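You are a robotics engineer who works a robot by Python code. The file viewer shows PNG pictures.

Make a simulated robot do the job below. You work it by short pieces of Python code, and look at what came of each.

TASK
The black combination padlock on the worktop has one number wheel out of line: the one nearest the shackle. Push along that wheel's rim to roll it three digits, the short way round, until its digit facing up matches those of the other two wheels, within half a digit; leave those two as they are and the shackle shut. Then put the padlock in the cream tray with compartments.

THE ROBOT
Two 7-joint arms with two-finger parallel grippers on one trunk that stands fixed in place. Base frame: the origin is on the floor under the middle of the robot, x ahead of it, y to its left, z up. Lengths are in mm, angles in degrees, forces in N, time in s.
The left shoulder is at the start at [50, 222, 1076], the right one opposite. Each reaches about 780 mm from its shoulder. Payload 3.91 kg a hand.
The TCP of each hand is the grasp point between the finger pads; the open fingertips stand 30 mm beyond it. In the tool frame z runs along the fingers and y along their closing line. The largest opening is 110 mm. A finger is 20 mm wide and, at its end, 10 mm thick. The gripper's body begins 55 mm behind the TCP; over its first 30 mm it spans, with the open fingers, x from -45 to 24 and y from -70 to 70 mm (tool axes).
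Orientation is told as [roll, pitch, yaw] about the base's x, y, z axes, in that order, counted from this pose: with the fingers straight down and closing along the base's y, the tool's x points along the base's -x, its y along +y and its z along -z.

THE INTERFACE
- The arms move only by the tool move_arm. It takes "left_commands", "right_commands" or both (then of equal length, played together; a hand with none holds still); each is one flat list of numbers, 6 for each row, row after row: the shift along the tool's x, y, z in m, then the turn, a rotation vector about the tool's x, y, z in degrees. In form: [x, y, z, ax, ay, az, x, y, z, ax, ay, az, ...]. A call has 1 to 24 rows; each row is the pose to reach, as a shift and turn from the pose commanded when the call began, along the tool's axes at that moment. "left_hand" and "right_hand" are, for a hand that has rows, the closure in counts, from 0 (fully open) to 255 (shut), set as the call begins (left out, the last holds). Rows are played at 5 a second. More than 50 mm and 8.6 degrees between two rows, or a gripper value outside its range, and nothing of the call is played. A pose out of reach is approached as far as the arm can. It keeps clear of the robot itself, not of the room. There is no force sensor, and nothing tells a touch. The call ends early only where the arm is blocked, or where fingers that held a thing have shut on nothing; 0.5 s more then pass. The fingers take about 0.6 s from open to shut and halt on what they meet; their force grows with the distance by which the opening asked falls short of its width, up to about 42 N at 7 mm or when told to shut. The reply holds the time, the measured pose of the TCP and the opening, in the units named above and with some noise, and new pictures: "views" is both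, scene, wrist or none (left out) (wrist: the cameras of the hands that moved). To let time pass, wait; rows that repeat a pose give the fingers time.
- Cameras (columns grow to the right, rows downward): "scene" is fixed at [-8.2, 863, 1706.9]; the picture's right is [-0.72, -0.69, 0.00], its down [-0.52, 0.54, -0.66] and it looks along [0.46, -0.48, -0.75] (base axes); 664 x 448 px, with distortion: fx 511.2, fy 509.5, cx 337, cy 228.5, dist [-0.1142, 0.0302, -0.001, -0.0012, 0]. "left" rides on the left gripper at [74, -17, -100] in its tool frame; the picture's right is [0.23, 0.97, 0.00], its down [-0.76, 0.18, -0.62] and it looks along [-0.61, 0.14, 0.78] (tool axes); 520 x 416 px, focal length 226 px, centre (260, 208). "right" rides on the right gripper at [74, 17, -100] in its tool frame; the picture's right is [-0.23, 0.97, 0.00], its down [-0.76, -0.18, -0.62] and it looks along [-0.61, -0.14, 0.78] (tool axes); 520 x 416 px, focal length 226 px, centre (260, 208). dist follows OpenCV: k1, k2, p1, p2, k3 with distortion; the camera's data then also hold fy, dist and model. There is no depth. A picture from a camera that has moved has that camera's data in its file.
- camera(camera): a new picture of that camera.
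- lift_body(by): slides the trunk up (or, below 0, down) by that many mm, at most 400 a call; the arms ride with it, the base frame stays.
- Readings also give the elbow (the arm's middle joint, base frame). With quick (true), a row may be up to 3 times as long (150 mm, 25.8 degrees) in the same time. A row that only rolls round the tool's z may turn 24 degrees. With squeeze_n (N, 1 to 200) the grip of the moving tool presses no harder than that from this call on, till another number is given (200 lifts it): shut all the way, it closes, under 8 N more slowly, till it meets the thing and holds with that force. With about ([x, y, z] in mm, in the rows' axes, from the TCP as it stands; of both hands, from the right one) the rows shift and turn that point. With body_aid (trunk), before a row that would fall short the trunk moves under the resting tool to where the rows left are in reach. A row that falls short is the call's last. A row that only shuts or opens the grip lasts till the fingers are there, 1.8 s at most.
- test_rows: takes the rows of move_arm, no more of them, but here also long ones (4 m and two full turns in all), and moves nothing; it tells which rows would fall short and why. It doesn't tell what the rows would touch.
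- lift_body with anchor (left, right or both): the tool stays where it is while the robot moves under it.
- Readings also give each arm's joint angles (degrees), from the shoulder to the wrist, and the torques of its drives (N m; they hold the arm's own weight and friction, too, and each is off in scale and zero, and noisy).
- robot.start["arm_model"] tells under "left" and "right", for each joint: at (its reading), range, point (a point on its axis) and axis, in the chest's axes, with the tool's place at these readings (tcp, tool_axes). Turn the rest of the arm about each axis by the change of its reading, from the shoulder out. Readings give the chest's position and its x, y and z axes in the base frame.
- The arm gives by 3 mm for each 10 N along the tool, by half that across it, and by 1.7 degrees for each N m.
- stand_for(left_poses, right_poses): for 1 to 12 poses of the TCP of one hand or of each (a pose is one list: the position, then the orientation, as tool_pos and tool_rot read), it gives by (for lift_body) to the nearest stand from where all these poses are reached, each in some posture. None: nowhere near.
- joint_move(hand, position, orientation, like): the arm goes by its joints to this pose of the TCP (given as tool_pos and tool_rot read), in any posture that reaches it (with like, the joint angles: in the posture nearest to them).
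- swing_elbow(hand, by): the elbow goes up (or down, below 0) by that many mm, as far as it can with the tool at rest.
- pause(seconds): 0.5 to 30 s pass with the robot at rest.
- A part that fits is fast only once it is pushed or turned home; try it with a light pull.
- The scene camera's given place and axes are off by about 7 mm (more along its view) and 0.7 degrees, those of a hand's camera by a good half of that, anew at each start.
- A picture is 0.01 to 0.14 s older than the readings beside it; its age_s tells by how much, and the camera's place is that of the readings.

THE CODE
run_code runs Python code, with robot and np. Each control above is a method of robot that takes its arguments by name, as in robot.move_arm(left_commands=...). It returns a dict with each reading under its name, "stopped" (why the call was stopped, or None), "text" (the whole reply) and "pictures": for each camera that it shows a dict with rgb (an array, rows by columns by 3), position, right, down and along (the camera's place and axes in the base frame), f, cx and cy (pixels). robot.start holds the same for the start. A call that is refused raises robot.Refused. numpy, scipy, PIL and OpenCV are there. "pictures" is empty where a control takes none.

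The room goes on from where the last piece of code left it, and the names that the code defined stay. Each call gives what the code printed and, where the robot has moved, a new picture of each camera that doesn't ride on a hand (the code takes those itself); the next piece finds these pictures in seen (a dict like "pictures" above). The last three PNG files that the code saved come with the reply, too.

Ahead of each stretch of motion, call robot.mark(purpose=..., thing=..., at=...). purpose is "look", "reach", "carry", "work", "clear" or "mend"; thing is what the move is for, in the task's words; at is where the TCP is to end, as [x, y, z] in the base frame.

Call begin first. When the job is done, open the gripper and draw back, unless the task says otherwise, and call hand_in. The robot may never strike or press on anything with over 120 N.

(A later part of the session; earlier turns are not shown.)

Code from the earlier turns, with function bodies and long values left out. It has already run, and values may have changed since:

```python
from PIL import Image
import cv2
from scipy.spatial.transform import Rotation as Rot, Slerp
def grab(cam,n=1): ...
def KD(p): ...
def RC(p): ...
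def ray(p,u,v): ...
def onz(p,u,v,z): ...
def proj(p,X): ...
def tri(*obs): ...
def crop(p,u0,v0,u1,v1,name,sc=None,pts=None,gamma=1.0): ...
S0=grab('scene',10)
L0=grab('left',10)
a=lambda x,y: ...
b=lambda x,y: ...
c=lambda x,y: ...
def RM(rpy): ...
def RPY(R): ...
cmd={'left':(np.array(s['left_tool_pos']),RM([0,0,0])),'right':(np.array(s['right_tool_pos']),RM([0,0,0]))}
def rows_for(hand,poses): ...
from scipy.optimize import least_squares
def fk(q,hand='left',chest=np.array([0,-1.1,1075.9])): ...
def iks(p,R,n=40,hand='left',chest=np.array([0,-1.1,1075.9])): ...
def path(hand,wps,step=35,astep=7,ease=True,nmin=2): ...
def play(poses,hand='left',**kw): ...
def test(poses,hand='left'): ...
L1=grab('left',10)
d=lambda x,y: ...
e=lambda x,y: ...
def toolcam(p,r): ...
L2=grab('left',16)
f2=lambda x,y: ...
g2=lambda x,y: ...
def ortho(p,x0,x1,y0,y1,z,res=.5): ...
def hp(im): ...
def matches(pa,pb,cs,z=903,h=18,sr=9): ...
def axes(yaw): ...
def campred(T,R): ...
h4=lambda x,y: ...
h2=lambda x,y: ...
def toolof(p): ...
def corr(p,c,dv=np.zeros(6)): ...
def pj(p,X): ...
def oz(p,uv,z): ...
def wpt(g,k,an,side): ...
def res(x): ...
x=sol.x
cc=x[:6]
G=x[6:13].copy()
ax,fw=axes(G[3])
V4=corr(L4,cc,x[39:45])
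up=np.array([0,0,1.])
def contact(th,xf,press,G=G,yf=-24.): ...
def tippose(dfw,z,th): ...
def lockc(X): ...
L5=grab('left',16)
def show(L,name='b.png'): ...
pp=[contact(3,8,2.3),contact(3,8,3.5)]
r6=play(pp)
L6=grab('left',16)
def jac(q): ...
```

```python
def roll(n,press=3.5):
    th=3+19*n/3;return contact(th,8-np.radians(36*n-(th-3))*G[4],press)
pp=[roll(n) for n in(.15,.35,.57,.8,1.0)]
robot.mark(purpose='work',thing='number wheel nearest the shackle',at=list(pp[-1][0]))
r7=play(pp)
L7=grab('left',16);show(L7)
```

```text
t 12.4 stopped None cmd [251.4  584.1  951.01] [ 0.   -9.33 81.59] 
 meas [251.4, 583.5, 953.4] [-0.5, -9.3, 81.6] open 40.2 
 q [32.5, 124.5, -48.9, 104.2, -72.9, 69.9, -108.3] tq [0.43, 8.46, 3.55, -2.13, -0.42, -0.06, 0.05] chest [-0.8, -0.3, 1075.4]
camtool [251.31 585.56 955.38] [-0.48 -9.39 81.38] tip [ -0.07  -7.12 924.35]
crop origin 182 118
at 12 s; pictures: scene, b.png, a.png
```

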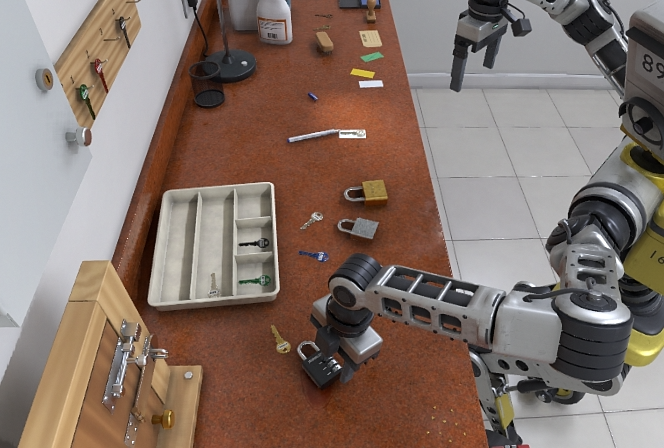

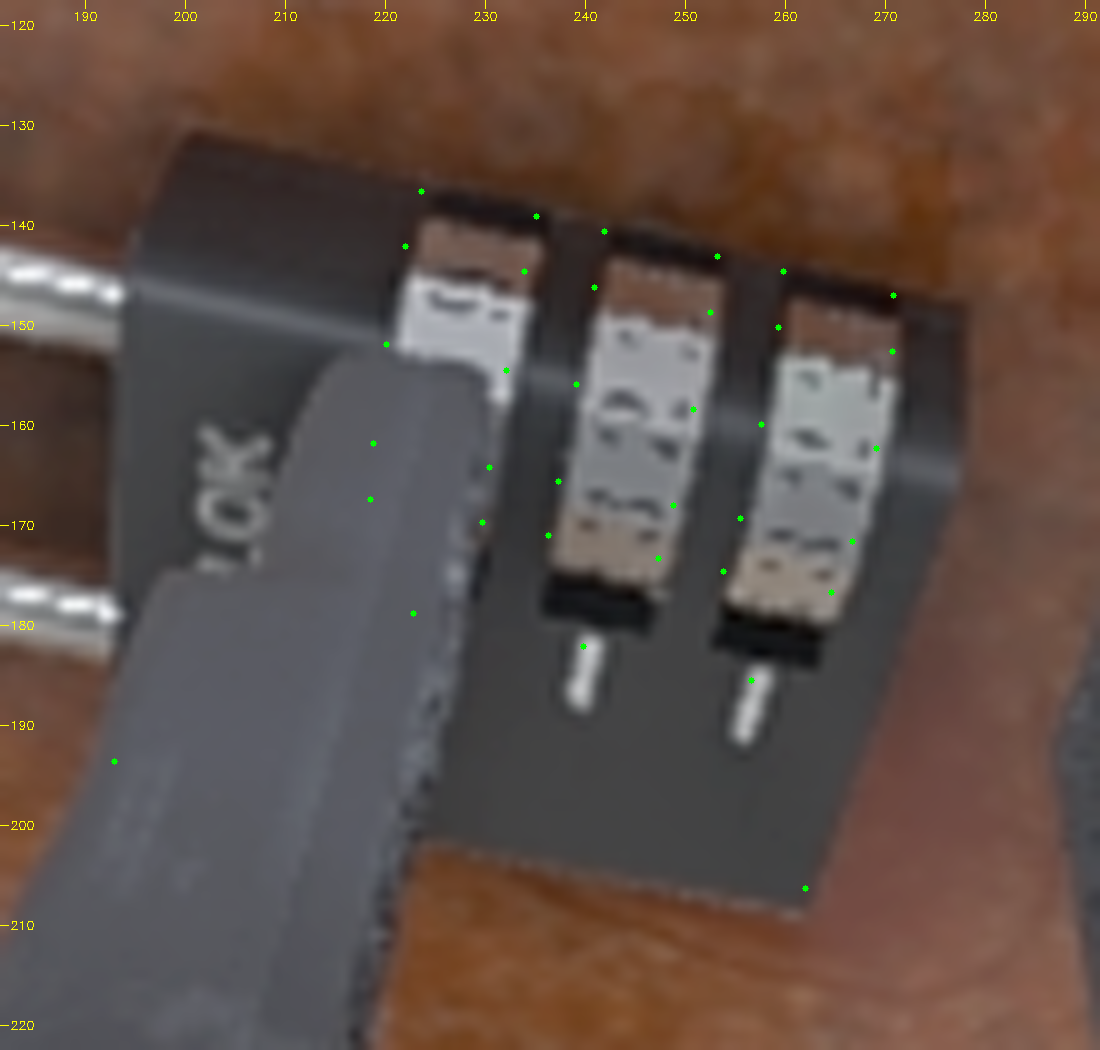

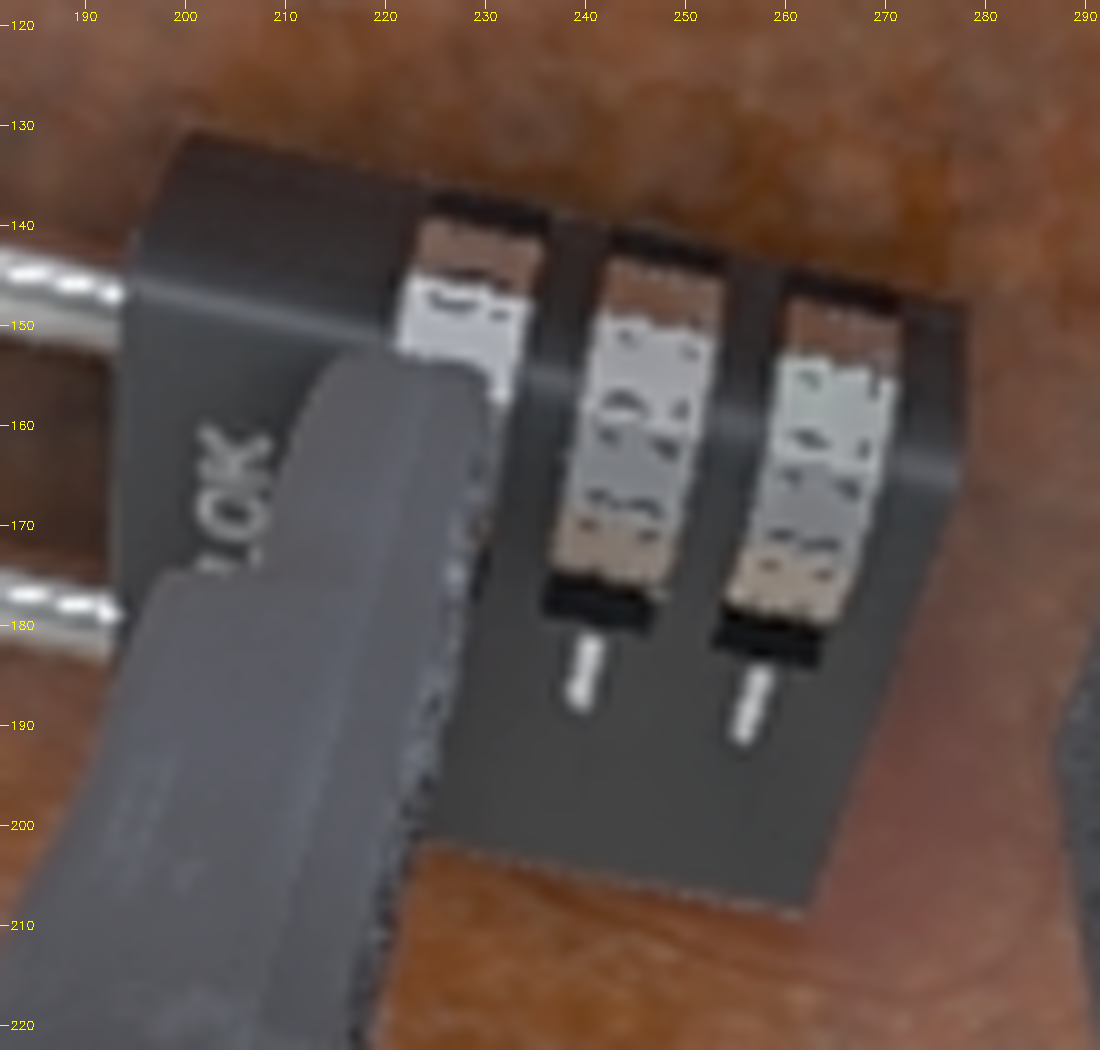

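```python
def roll(n,press=3.5):
    th=9.33+(19-9.33)*(n-1)/2;return contact(th,8-np.radians(36*n-(th-3))*G[4],press)
pp=[roll(n) for n in(1.15,1.38,1.63,1.88,2.13,2.38,2.63,2.85,3.0)]
robot.mark(purpose='work',thing='number wheel nearest the shackle',at=list(pp[-1][0]))
r8=play(pp)
L8=grab('left',16);show(L8)
```

```text
t 14.4 stopped None cmd [248.92 567.33 946.18] [ -0.   -19.    81.59] 
 meas [249.0, 567.3, 949.4] [0.0, -19.1, 81.5] open 40.1 
 q [30.2, 128.6, -48.6, 115.6, -84.2, 63.9, -95.1] tq [0.59, 6.81, 3.94, -2.34, -0.29, -0.03, 0.04] chest [-0.7, -0.3, 1075.4]
camtool [249.75 566.51 948.98] [  0.09 -19.23  81.32] tip [  0.9  -20.77 917.32]
crop origin 180 136
at 15 s; pictures: scene, b.png, a.png
```

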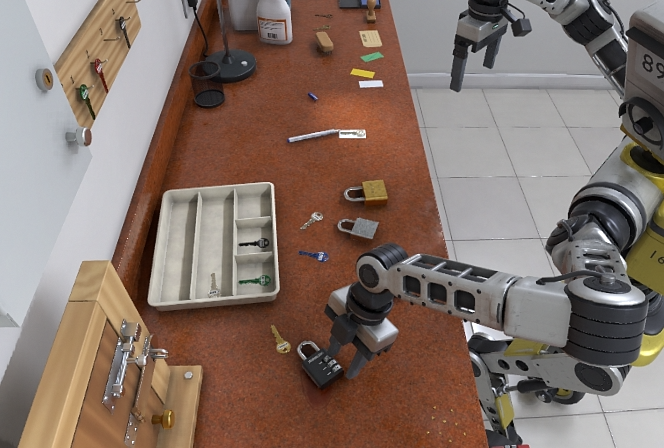

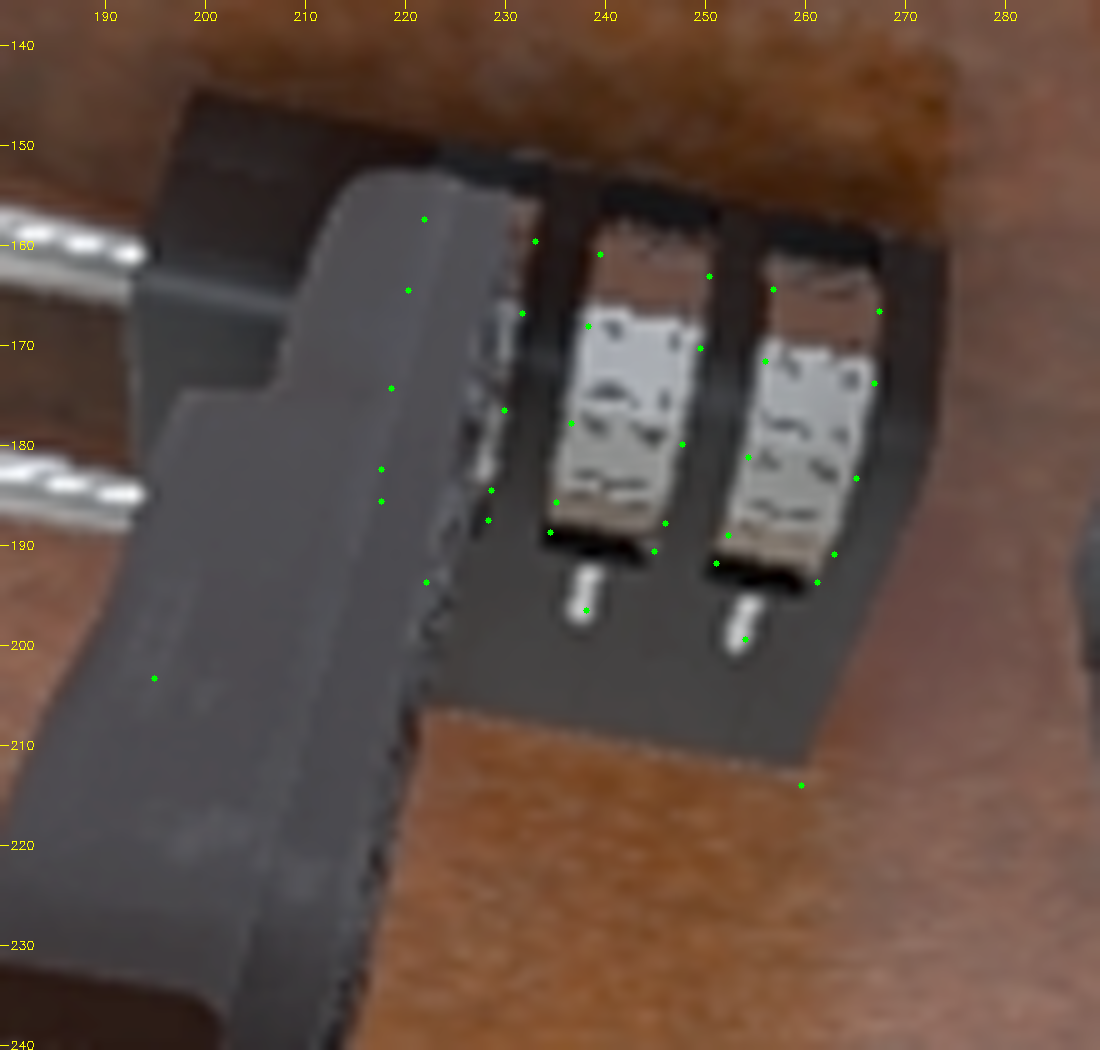

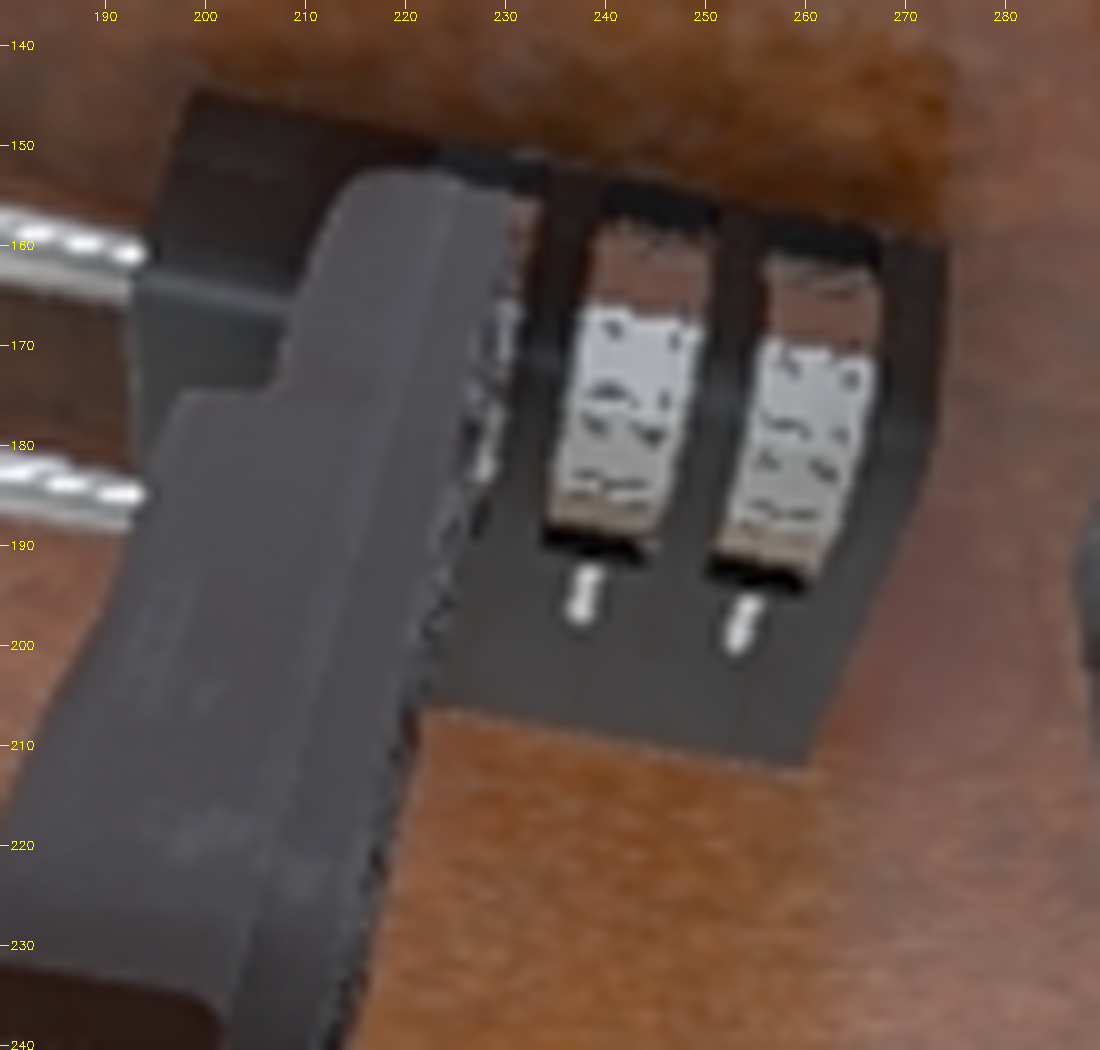

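```python
V0=corr(L0,cc);V1=corr(L1,cc,x[21:27]);V2=corr(L2,cc,x[27:33])
# scene camera correction from points known through the hand camera
P3=[];P2=[]
for (sa,lb,z) in [((203,294),(475,528),901.5),((281,236),(389,516),902),((193,411),(585,488),901.5),((305,432),(567,417),902),((60,775),(946,409),901.5),((114,877),(1029,336),902)]:
    P3.append(oz(V0,b(*lb)[1:],z));P2.append(a(*sa)[1:])
for X,sa in zip(x[45:].reshape(-1,3)[:3],((303,965),(324,992),(346,1018))):P3.append(X);P2.append(a(*sa)[1:])
def sc(c):
    q=dict(S0);M=Rot.from_rotvec(c[3:],degrees=True).as_matrix()@RC(S0);q.update(position=S0['position']+c[:3],right=M[0],down=M[1],along=M[2]);return q
so=least_squares(lambda c:np.r_[(proj(sc(c),P3)-P2).ravel()/.6,c[:3]/7,c[3:]/.7],np.zeros(6));print(so.x,so.fun)
SC=sc(so.x)
def topview(p,O,e1,e2,r1,r2,z,res,name):
    A,B=np.meshgrid(np.arange(*r1,res),np.arange(*r2,res)[::-1])
    X=np.array([O[0],O[1],z])+A.reshape(-1,1)*e1+B.reshape(-1,1)*e2
    uv=proj(p,X).astype(np.float32);im=cv2.remap(p['rgb'],uv[:,0].reshape(A.shape),uv[:,1].reshape(A.shape),cv2.INTER_CUBIC)
    st=10 if res<.2 else 20
    for t in range(r1[0],r1[1],st):
        xx=int((t-r1[0])/res);cv2.line(im,(xx,0),(xx,8),(255,255,0));cv2.putText(im,str(t),(xx-10,20),0,.4,(255,255,0))
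    for t in range(r2[0],r2[1],st):
        yy=int((r2[1]-t)/res);cv2.line(im,(0,yy),(8,yy),(255,255,0));cv2.putText(im,str(t),(10,yy+4),0,.4,(255,255,0))
    Image.fromarray(im).save(name)
topview(V2,G,ax,fw,(-50,90),(-30,60),911,.125,'a.png')
crop(S0,135,170,295,320,'b.png',6)
crop(L1,0,45,110,260,'c.png',5)
```

```text
[-1.09  0.8   2.77  0.43 -0.12  0.02] [ 0.67  0.87 -0.01 -0.14 -0.9  -0.31  0.97 -0.33 -1.68  0.03  0.61  0.51  0.13 -0.17  0.16 -0.35  0.09 -0.06 -0.16  0.11  0.4   0.62 -0.17  0.03]
at 15 s; pictures: a.png, b.png, c.png
```

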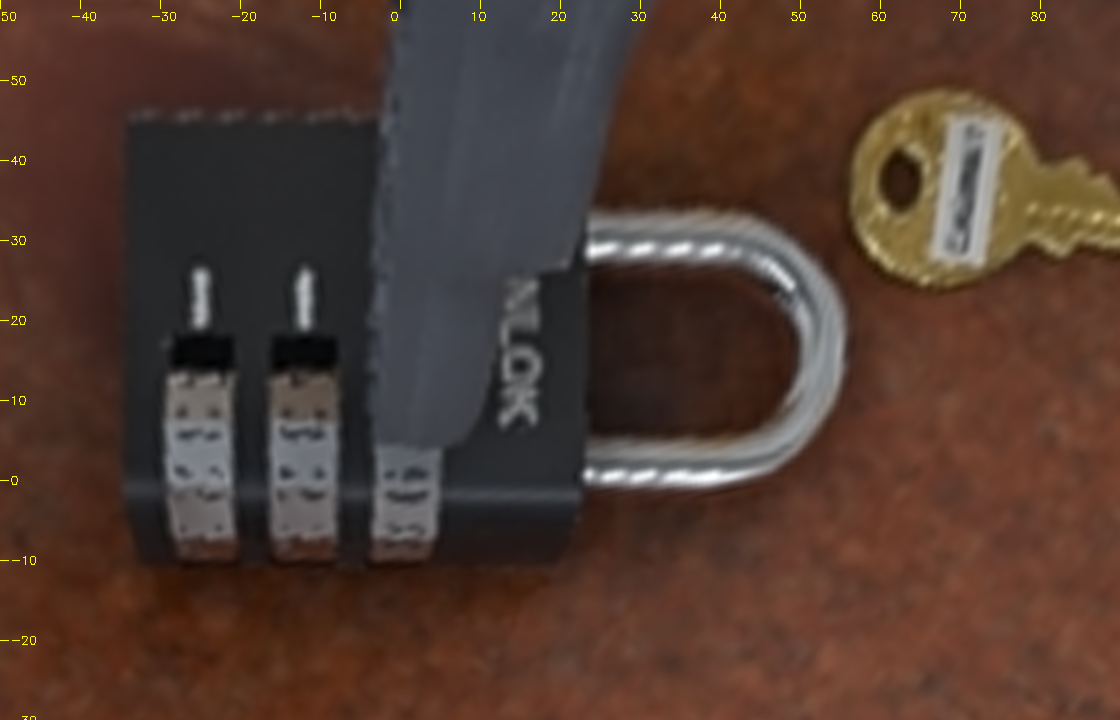

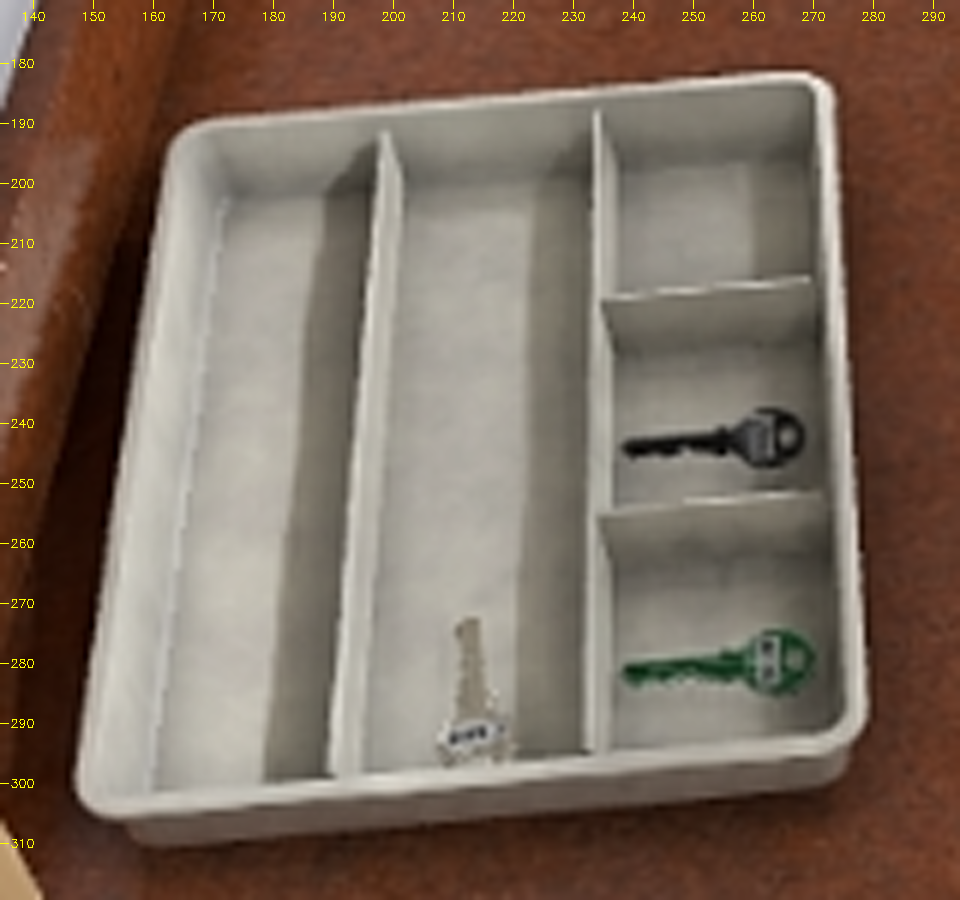

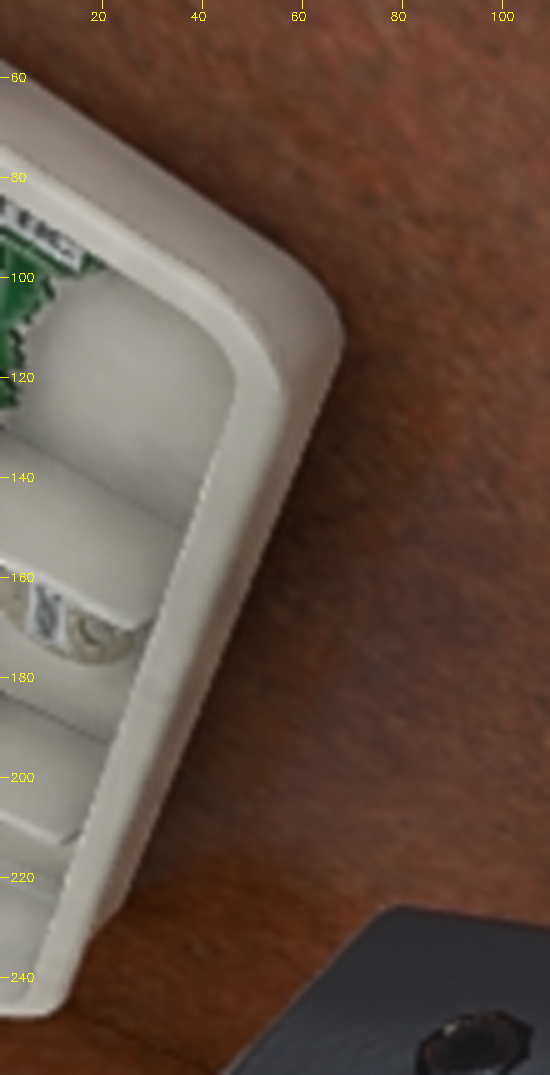

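```python
ts=lambda x,y:(SC,135+x/6-.5,170+y/6-.5)
t1=lambda x,y:(V1,x/5-.5,45+y/5-.5)
print('rim corner',tri(ts(850,733),t1(252,345)))
print('key label',tri(ts(468,735),t1(45,615)))
print('far rim corner',tri(ts(818,84),c(600,862)))
for z in(925,930,935,940):
    A,B=onz(*ts(598,112),z),onz(*ts(588,748),z);e1=(A-B)/np.linalg.norm(A-B);e2=np.cross(up,e1)
    print(z,'divider1 offset',(onz(*t1(120,622),z)-B)@e2,'divider2',(onz(*t1(55,840),z)-onz(*ts(336,770),z))@e2,np.degrees(np.arctan2(e1[1],e1[0])))
A,B=onz(*ts(598,112),930),onz(*ts(588,748),930);e1=(A-B)/np.linalg.norm(A-B);e2=np.cross(up,e1);TO=B;print(TO,e1,e2)
topview(SC,TO,e1,e2,(-40,340),(-120,200),930,.4,'a.png')
topview(SC,TO,e1,e2,(-40,340),(-120,200),903,.4,'b.png')
```

```text
rim corner (array([432.1, 557.7, 931.9]), [0.1, 0.1])
key label (array([534.6, 631.6, 903.8]), [0.4, 0.4])
far rim corner (array([654. , 373. , 930.2]), [0.5, 0.5])
925 divider1 offset 5.425404920536408 divider2 8.06614141719601 -39.64191172040187
930 divider1 offset 0.1024181040981944 divider2 1.2819035933887406 -39.641911720401886
935 divider1 offset -5.220568712339881 divider2 -5.502334230418457 -39.64191172040189
940 divider1 offset -10.543555528777848 divider2 -12.286572054225886 -39.64191172040187
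[487.   616.17 930.  ] [ 0.77 -0.64  0.  ] [ 0.64  0.77 -0.  ]
at 15 s; pictures: a.png, b.png
```

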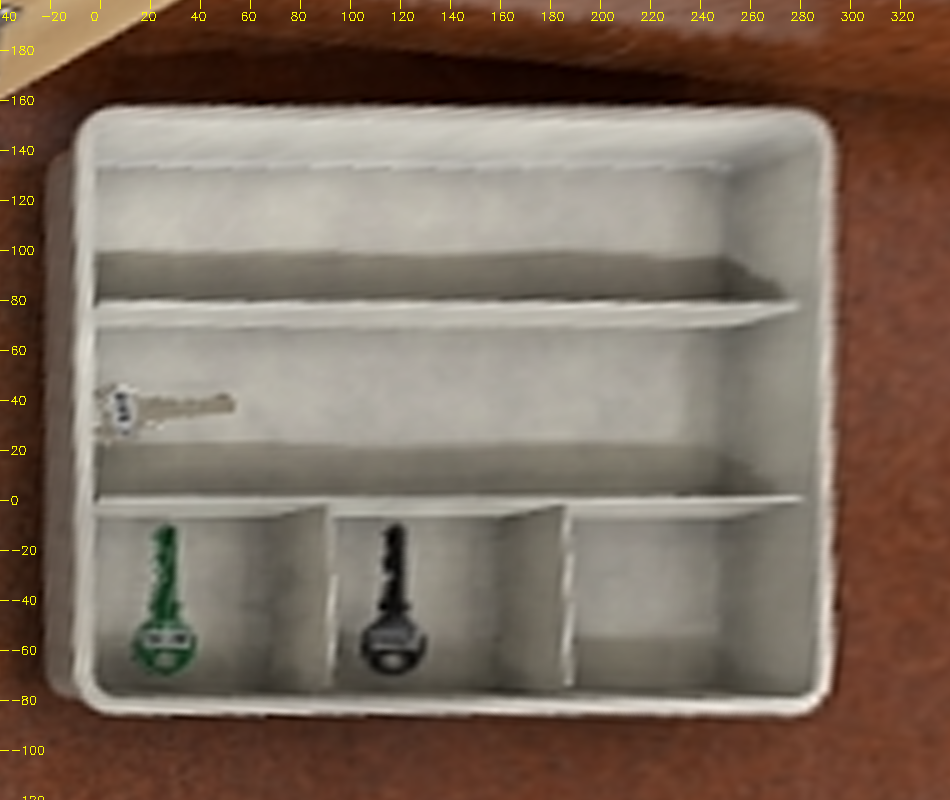

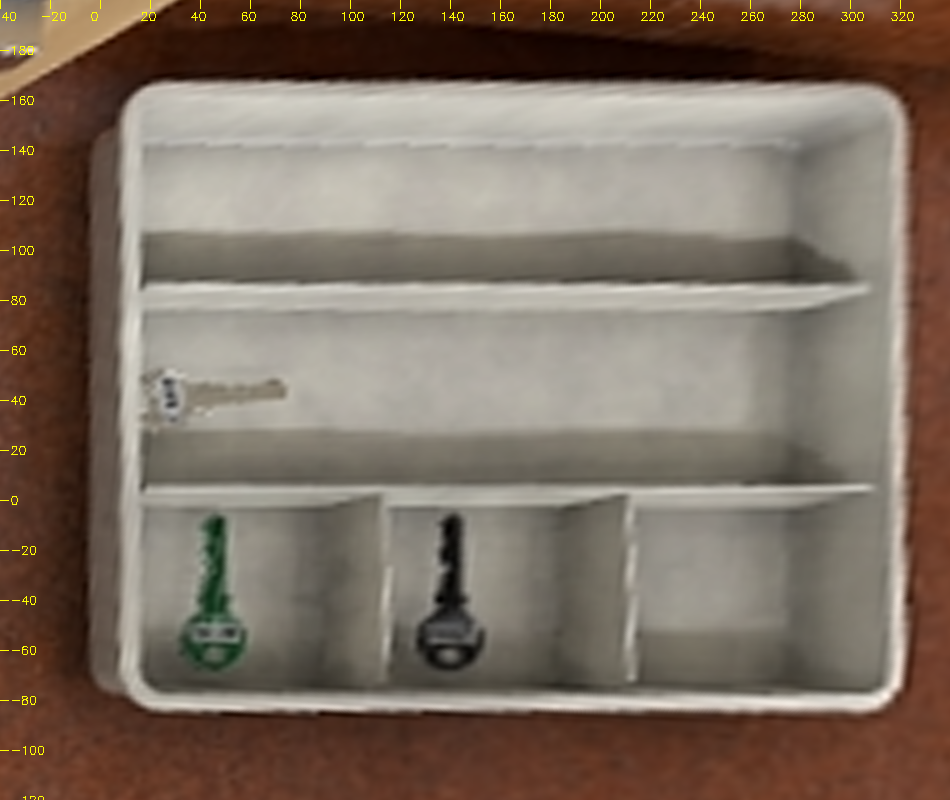

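```python
# shackle legs: triangulate in the plane across the lock
def legray(V,uv):
    o,dd=ray(V,*uv);return np.array([(o-G[:3])@fw,o[2]]),np.array([dd@fw,dd[2]])
V3s=[(V1,(212,141.7),(207,165.4)),(V2,(192,144.2),(192,177.2)),(V4,(160,41),(165,98))]
for j in(1,2):
    A_=np.zeros((2,2));b_=np.zeros(2)
    for v in V3s:
        o,dd=legray(v[0],v[j]);dd/=np.linalg.norm(dd);M=np.eye(2)-np.outer(dd,dd);A_+=M;b_+=M@o
    print('leg',np.linalg.solve(A_,b_))
TH=32;Rg=RM([0,-TH,G[3]]);Cg=G[:3]+11.5*ax+14.8*fw;Cg[2]=911
off=np.array([3.5,0,24.5]);Tg=Cg-Rg@off;print('low corner',lockc(Tg+Rg@[10,0,30]))
Rp=RM([0,-TH,50.4]);Cp=TO+158*e1+39*e2;Cp[2]=913.5;Tp=Cp-Rp@off
Tpre=Tg+42*up-6*fw
p0,Rc=cmd['left'];nz=-Rc[:,2]
pp=[(p0+3*nz,Rc),(p0+9*nz,Rc)]
sv=cmd['left'];cmd['left']=pp[-1];pp+=path('left',[(p0+9*nz+16*up+8*ax+3*fw,RM([0,-23,G[3]])),(Tpre,Rg)],step=12,astep=5,ease=False);cmd['left']=sv
for p,R in pp: print(lockc(p+R@[10,-24,30]),lockc(p+R@[-10,-24,30]),lockc(p+R@[10,20,30]))
test(pp+[(Tg,Rg),(Tg+70*up,Rg),(Tp+60*up,Rp),(Tp,Rp)])
```

```text
leg [  1.48 910.96]
leg [ 28.65 912.73]
low corner [ 11.5   12.2  902.89]
[ -0.   -21.08 917.4 ] [ -0.    -2.17 923.91] [-44.   -21.08 917.4 ]
[  0.   -23.03 923.07] [  0.    -4.12 929.58] [-44.   -23.03 923.07]
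[  4.04 -20.45 934.33] [  4.04  -1.82 941.59] [-39.96 -20.45 934.33]
[  9.54 -16.73 939.9 ] [  9.54   1.59 947.94] [-34.46 -16.73 939.9 ]
[ 16.61 -10.97 942.35] [ 16.61   6.93 951.26] [-27.39 -10.97 942.35]
[ 25.29  -3.19 944.05] [ 25.29  14.26 953.82] [-18.71  -3.19 944.05]
[ 35.5    6.2  944.89] [ 35.5   23.16 955.49] [ -8.5    6.2  944.89]
11 every row is in reach
at 15 s; pictures: scene
```

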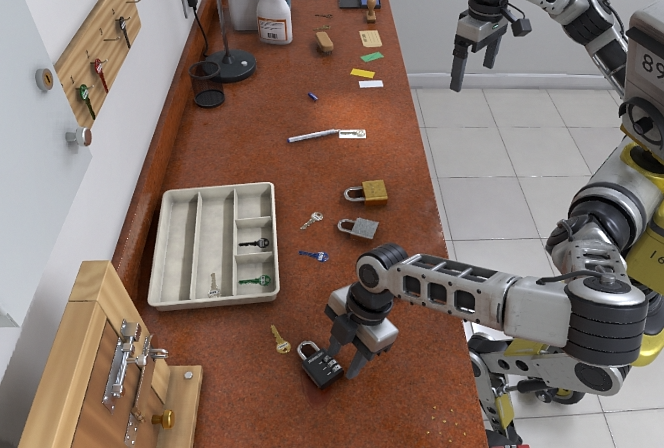

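```python
robot.mark(purpose='reach',thing='black combination padlock',at=list(Tpre))
r9=play(pp)
L9=grab('left',16);show(L9)
Image.fromarray(L9['rgb']).resize((1040,832),Image.LANCZOS).save('c.png')
```

```text
t 16.4 stopped None cmd [286.84 581.14 975.63] [  0.   -32.    81.59] 
 meas [286.3, 581.1, 976.7] [0.2, -31.8, 81.3] open 40.2 
 q [21.1, 127.2, -37.3, 115.1, -96.1, 66.7, -84.2] tq [3.55, 9.7, 4.73, -2.43, -0.48, 0.04, 0.01] chest [-0.6, 0.2, 1075.4]
camtool [286.99 580.33 978.62] [  0.41 -32.    81.2 ] tip [ 35.6    5.36 947.74]
crop origin 243 82
at 16 s; pictures: scene, b.png, a.png, c.png
```

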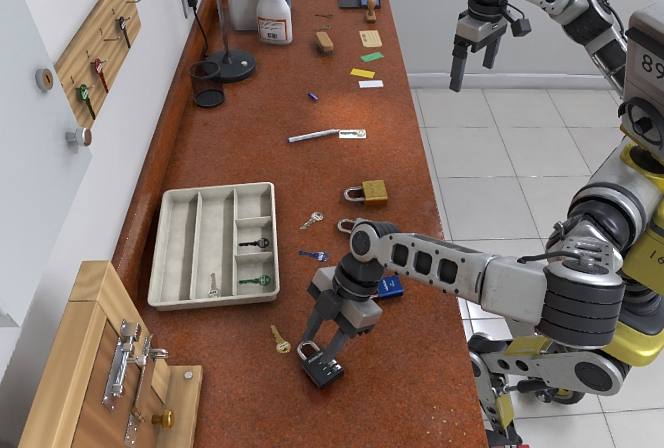

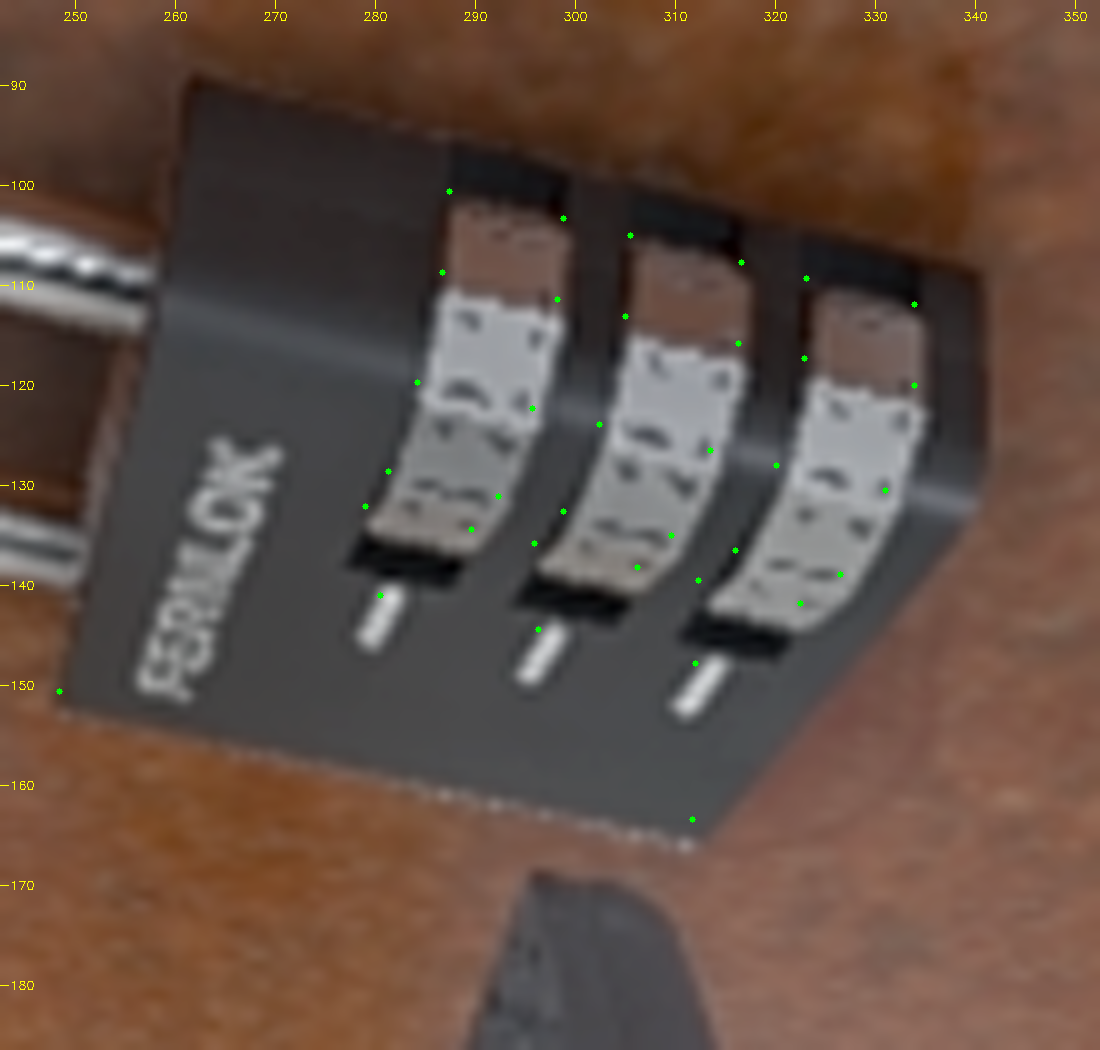

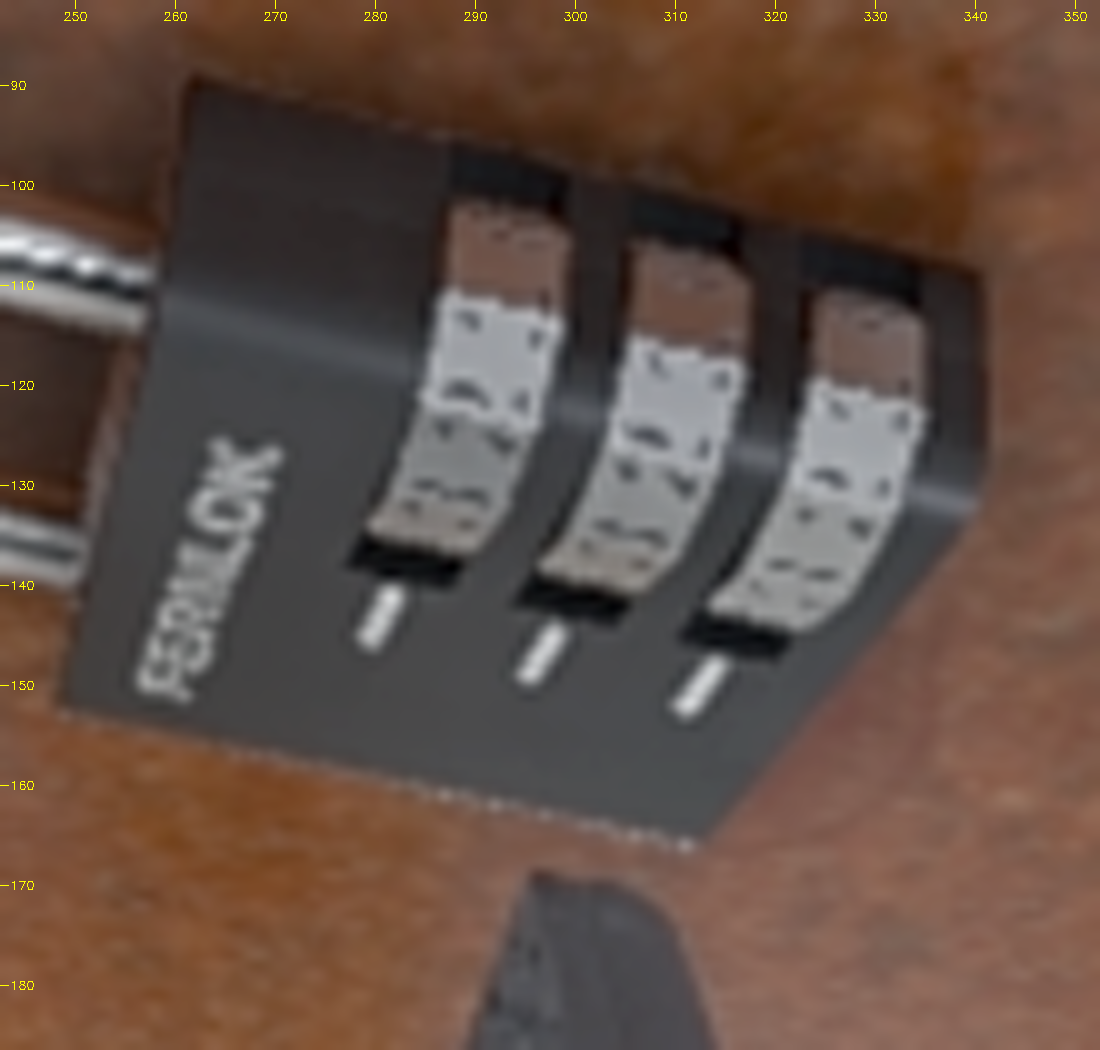

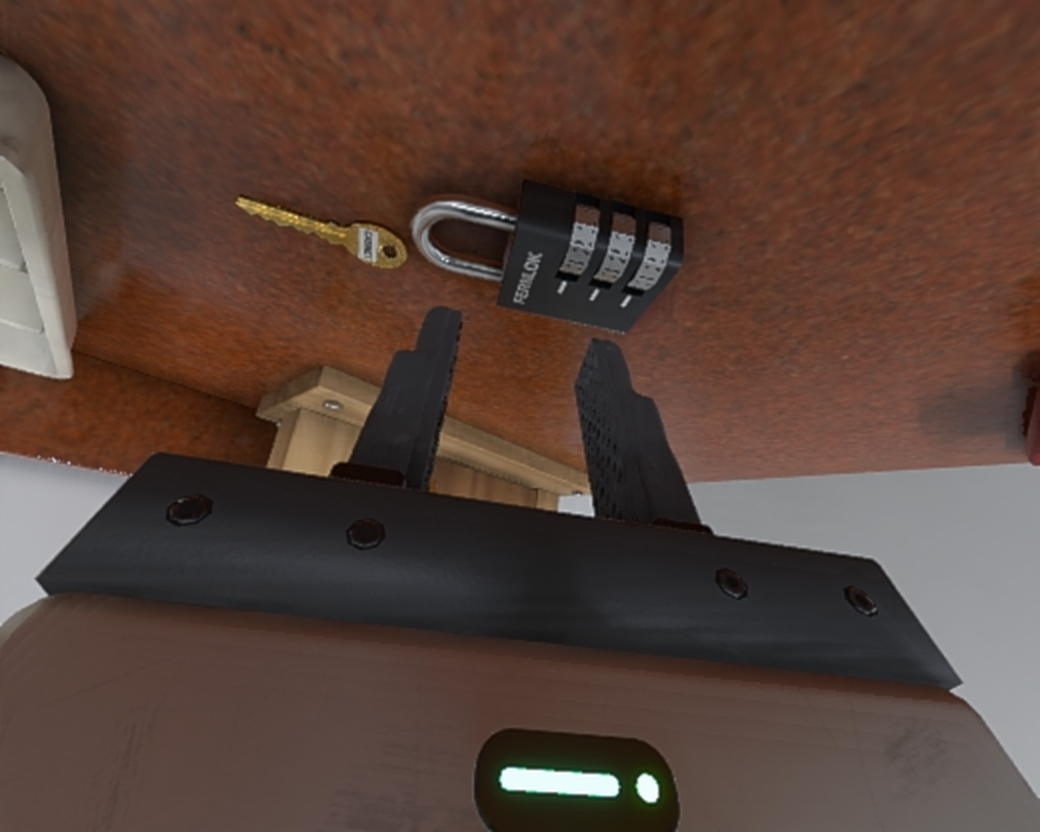

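```python
pp=[(Tpre+(Tg-Tpre)*t,Rg) for t in(.05,.15,.3,.5,.72,.9,1)]
robot.mark(purpose='reach',thing='black combination padlock',at=list(Tg))
r10=play(pp,left_hand=0)
L10=grab('left',10);S10=grab('scene',8)
crop(L10,130,100,380,230,'a.png',5,gamma=.7)
crop(S10,260,290,390,410,'b.png',8,gamma=.7)
```

```text
t 18.3 stopped None cmd [287.72 587.07 933.63] [  0.   -32.    81.59] 
 meas [287.3, 588.5, 932.3] [0.2, -31.9, 81.3] open 109.6 
 q [18.7, 123.4, -41.3, 115.2, -102.6, 62.8, -79.5] tq [3.9, 10.29, 4.55, -2.54, -0.57, 0.02, 0.0] chest [-0.5, 0.2, 1075.4]
at 18 s; pictures: scene, a.png, b.png
```

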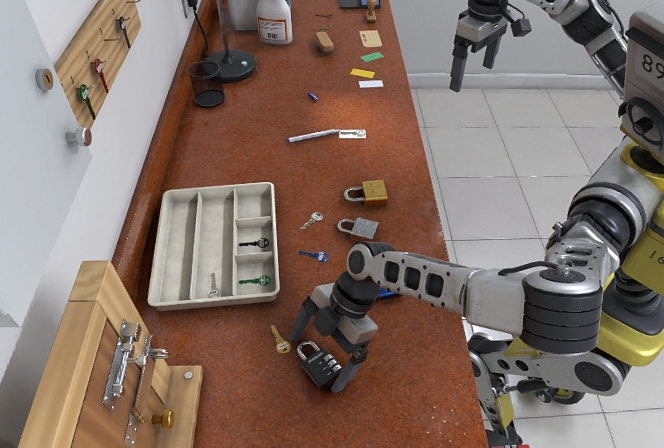

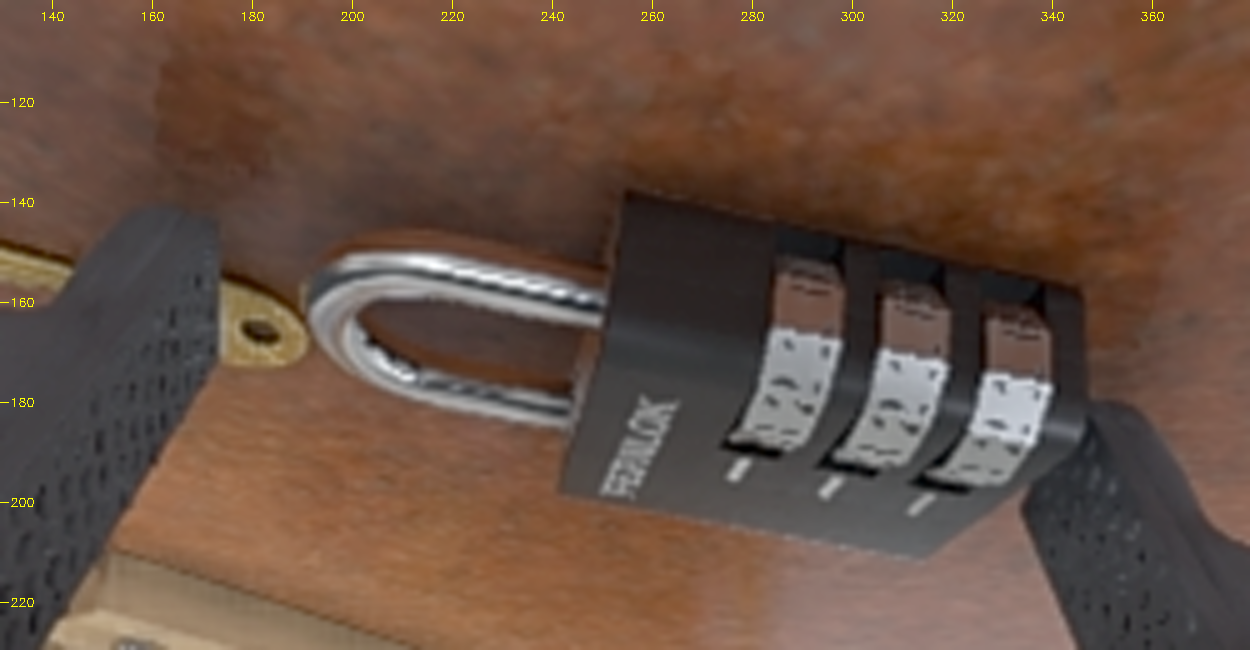

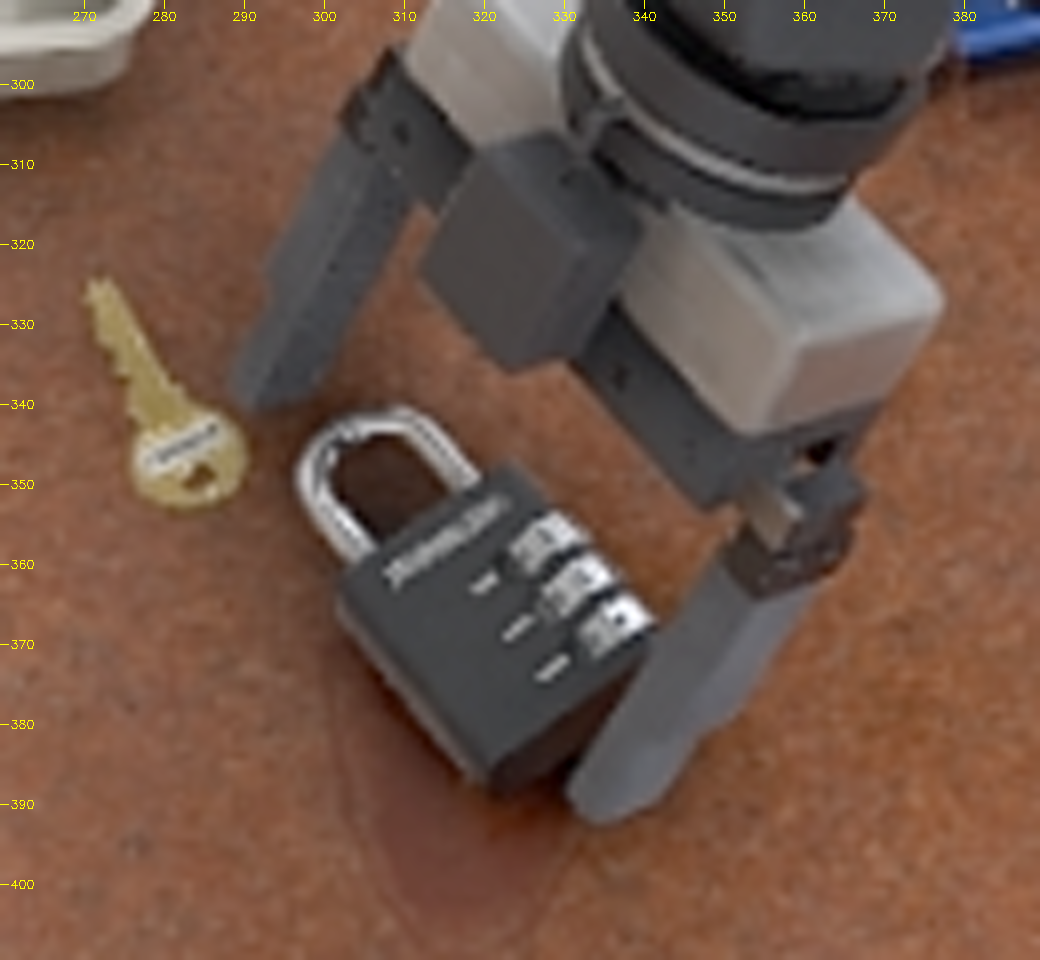

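```python
r11=play([cmd['left']],left_hand=255,squeeze_n=16)
L11=grab('left',10)
crop(L11,130,100,380,230,'a.png',5,gamma=.7)
Th=Tp+48*up
pp=path('left',[(Tg+35*up+[4,0,0],Rg),(Tg+(Tp-Tg)*.22+66*up,RM([0,-TH,75])),(Tg+(Tp-Tg)*.8+66*up,RM([0,-TH,55])),(Th,Rp)],step=33)
for p,R in pp: print(p+R@off,RPY(R))
test(pp+[(Tp,Rp)])
```

```text
t 19.6 stopped None cmd [287.72 587.07 933.63] [  0.   -32.    81.59] 
 meas [287.2, 588.7, 932.6] [0.2, -31.9, 81.3] open 88.1 
 q [18.7, 123.4, -41.3, 115.2, -102.6, 62.8, -79.5] tq [3.31, 9.88, 4.76, -2.26, -0.48, -0.03, 0.05] chest [-0.6, 0.2, 1075.4]
[289.68 596.98 923.79] [  0.   -32.    81.59]
[293.06 596.98 945.58] [  0.   -32.    81.59]
[313.01 594.22 963.53] [ -0. -32.  79.]
[348.03 588.55 975.53] [  0.   -32.    76.35]
[379.82 583.63 977.79] [ -0.   -32.    73.45]
[410.83 578.95 978.21] [ -0.  -32.   70.3]
[442.53 574.21 978.53] [ -0.   -32.    67.14]
[474.6  569.42 978.75] [  0.   -32.    63.98]
[506.72 564.61 978.9 ] [  0.   -32.    60.83]
[538.56 559.8  978.98] [  0.   -32.    57.67]
[569.77 555.04 978.86] [ -0.   -32.    54.68]
[600.3  550.43 972.78] [  0.   -32.    52.64]
[622.99 547.   965.1 ] [  0.   -32.    51.11]
[633.55 545.4  961.5 ] [  0.  -32.   50.4]
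15 every row is in reach
at 20 s; pictures: scene, a.png
```

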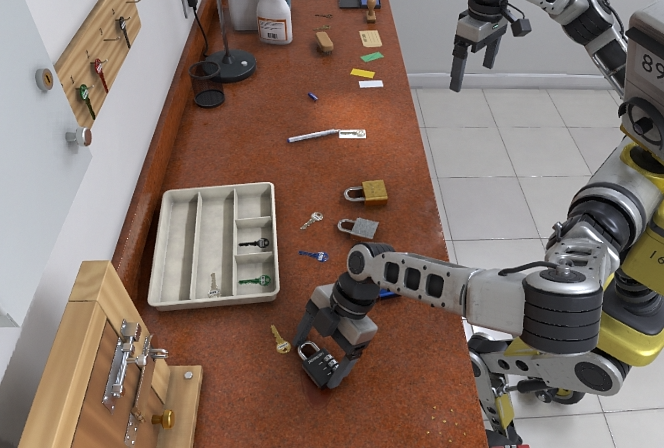

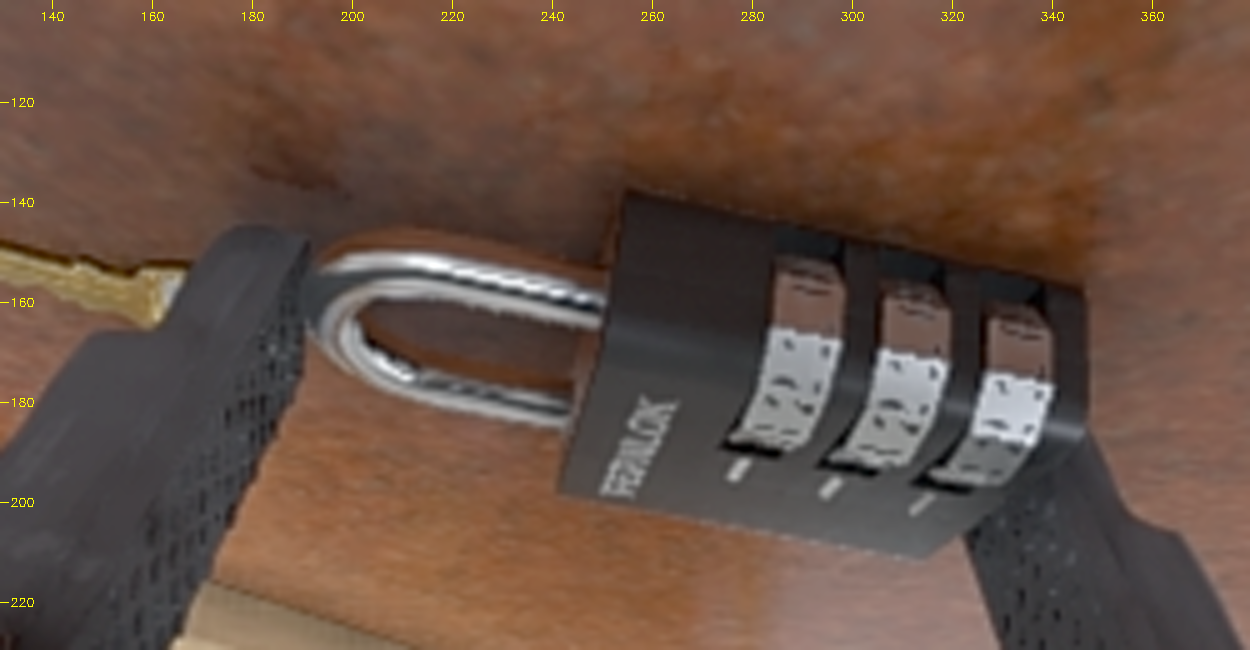

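```python
robot.mark(purpose='carry',thing='black combination padlock to the cream tray with compartments',at=list(Th))
r12=play(pp)
L12=grab('left',10);S12=grab('scene',8)
crop(L12,130,100,380,230,'a.png',5,gamma=.7)
V=corr(L12,cc)
P=[pj(V,np.r_[(TO+u*e1+v*e2)[:2],z]) for u in range(40,280,20) for v,z in((0,930),(78,930),(78,902.5))]
crop(L12,0,0,520,300,'c.png',2,pts=P)
crop(S12,135,150,315,320,'b.png',6)
```

```text
t 22.9 stopped None cmd [627.16 537.68 984.13] [  0.  -32.   50.4] 
 meas [628.3, 537.8, 985.6] [-0.1, -32.0, 50.5] open 88.1 
 q [-66.3, 144.8, 32.8, 35.4, -66.2, 59.6, -134.7] tq [16.29, 2.57, 2.16, -4.53, -0.63, -0.58, 0.05] chest [-0.1, 0.1, 1077.3]
at 23 s; pictures: scene, a.png, c.png, b.png
```

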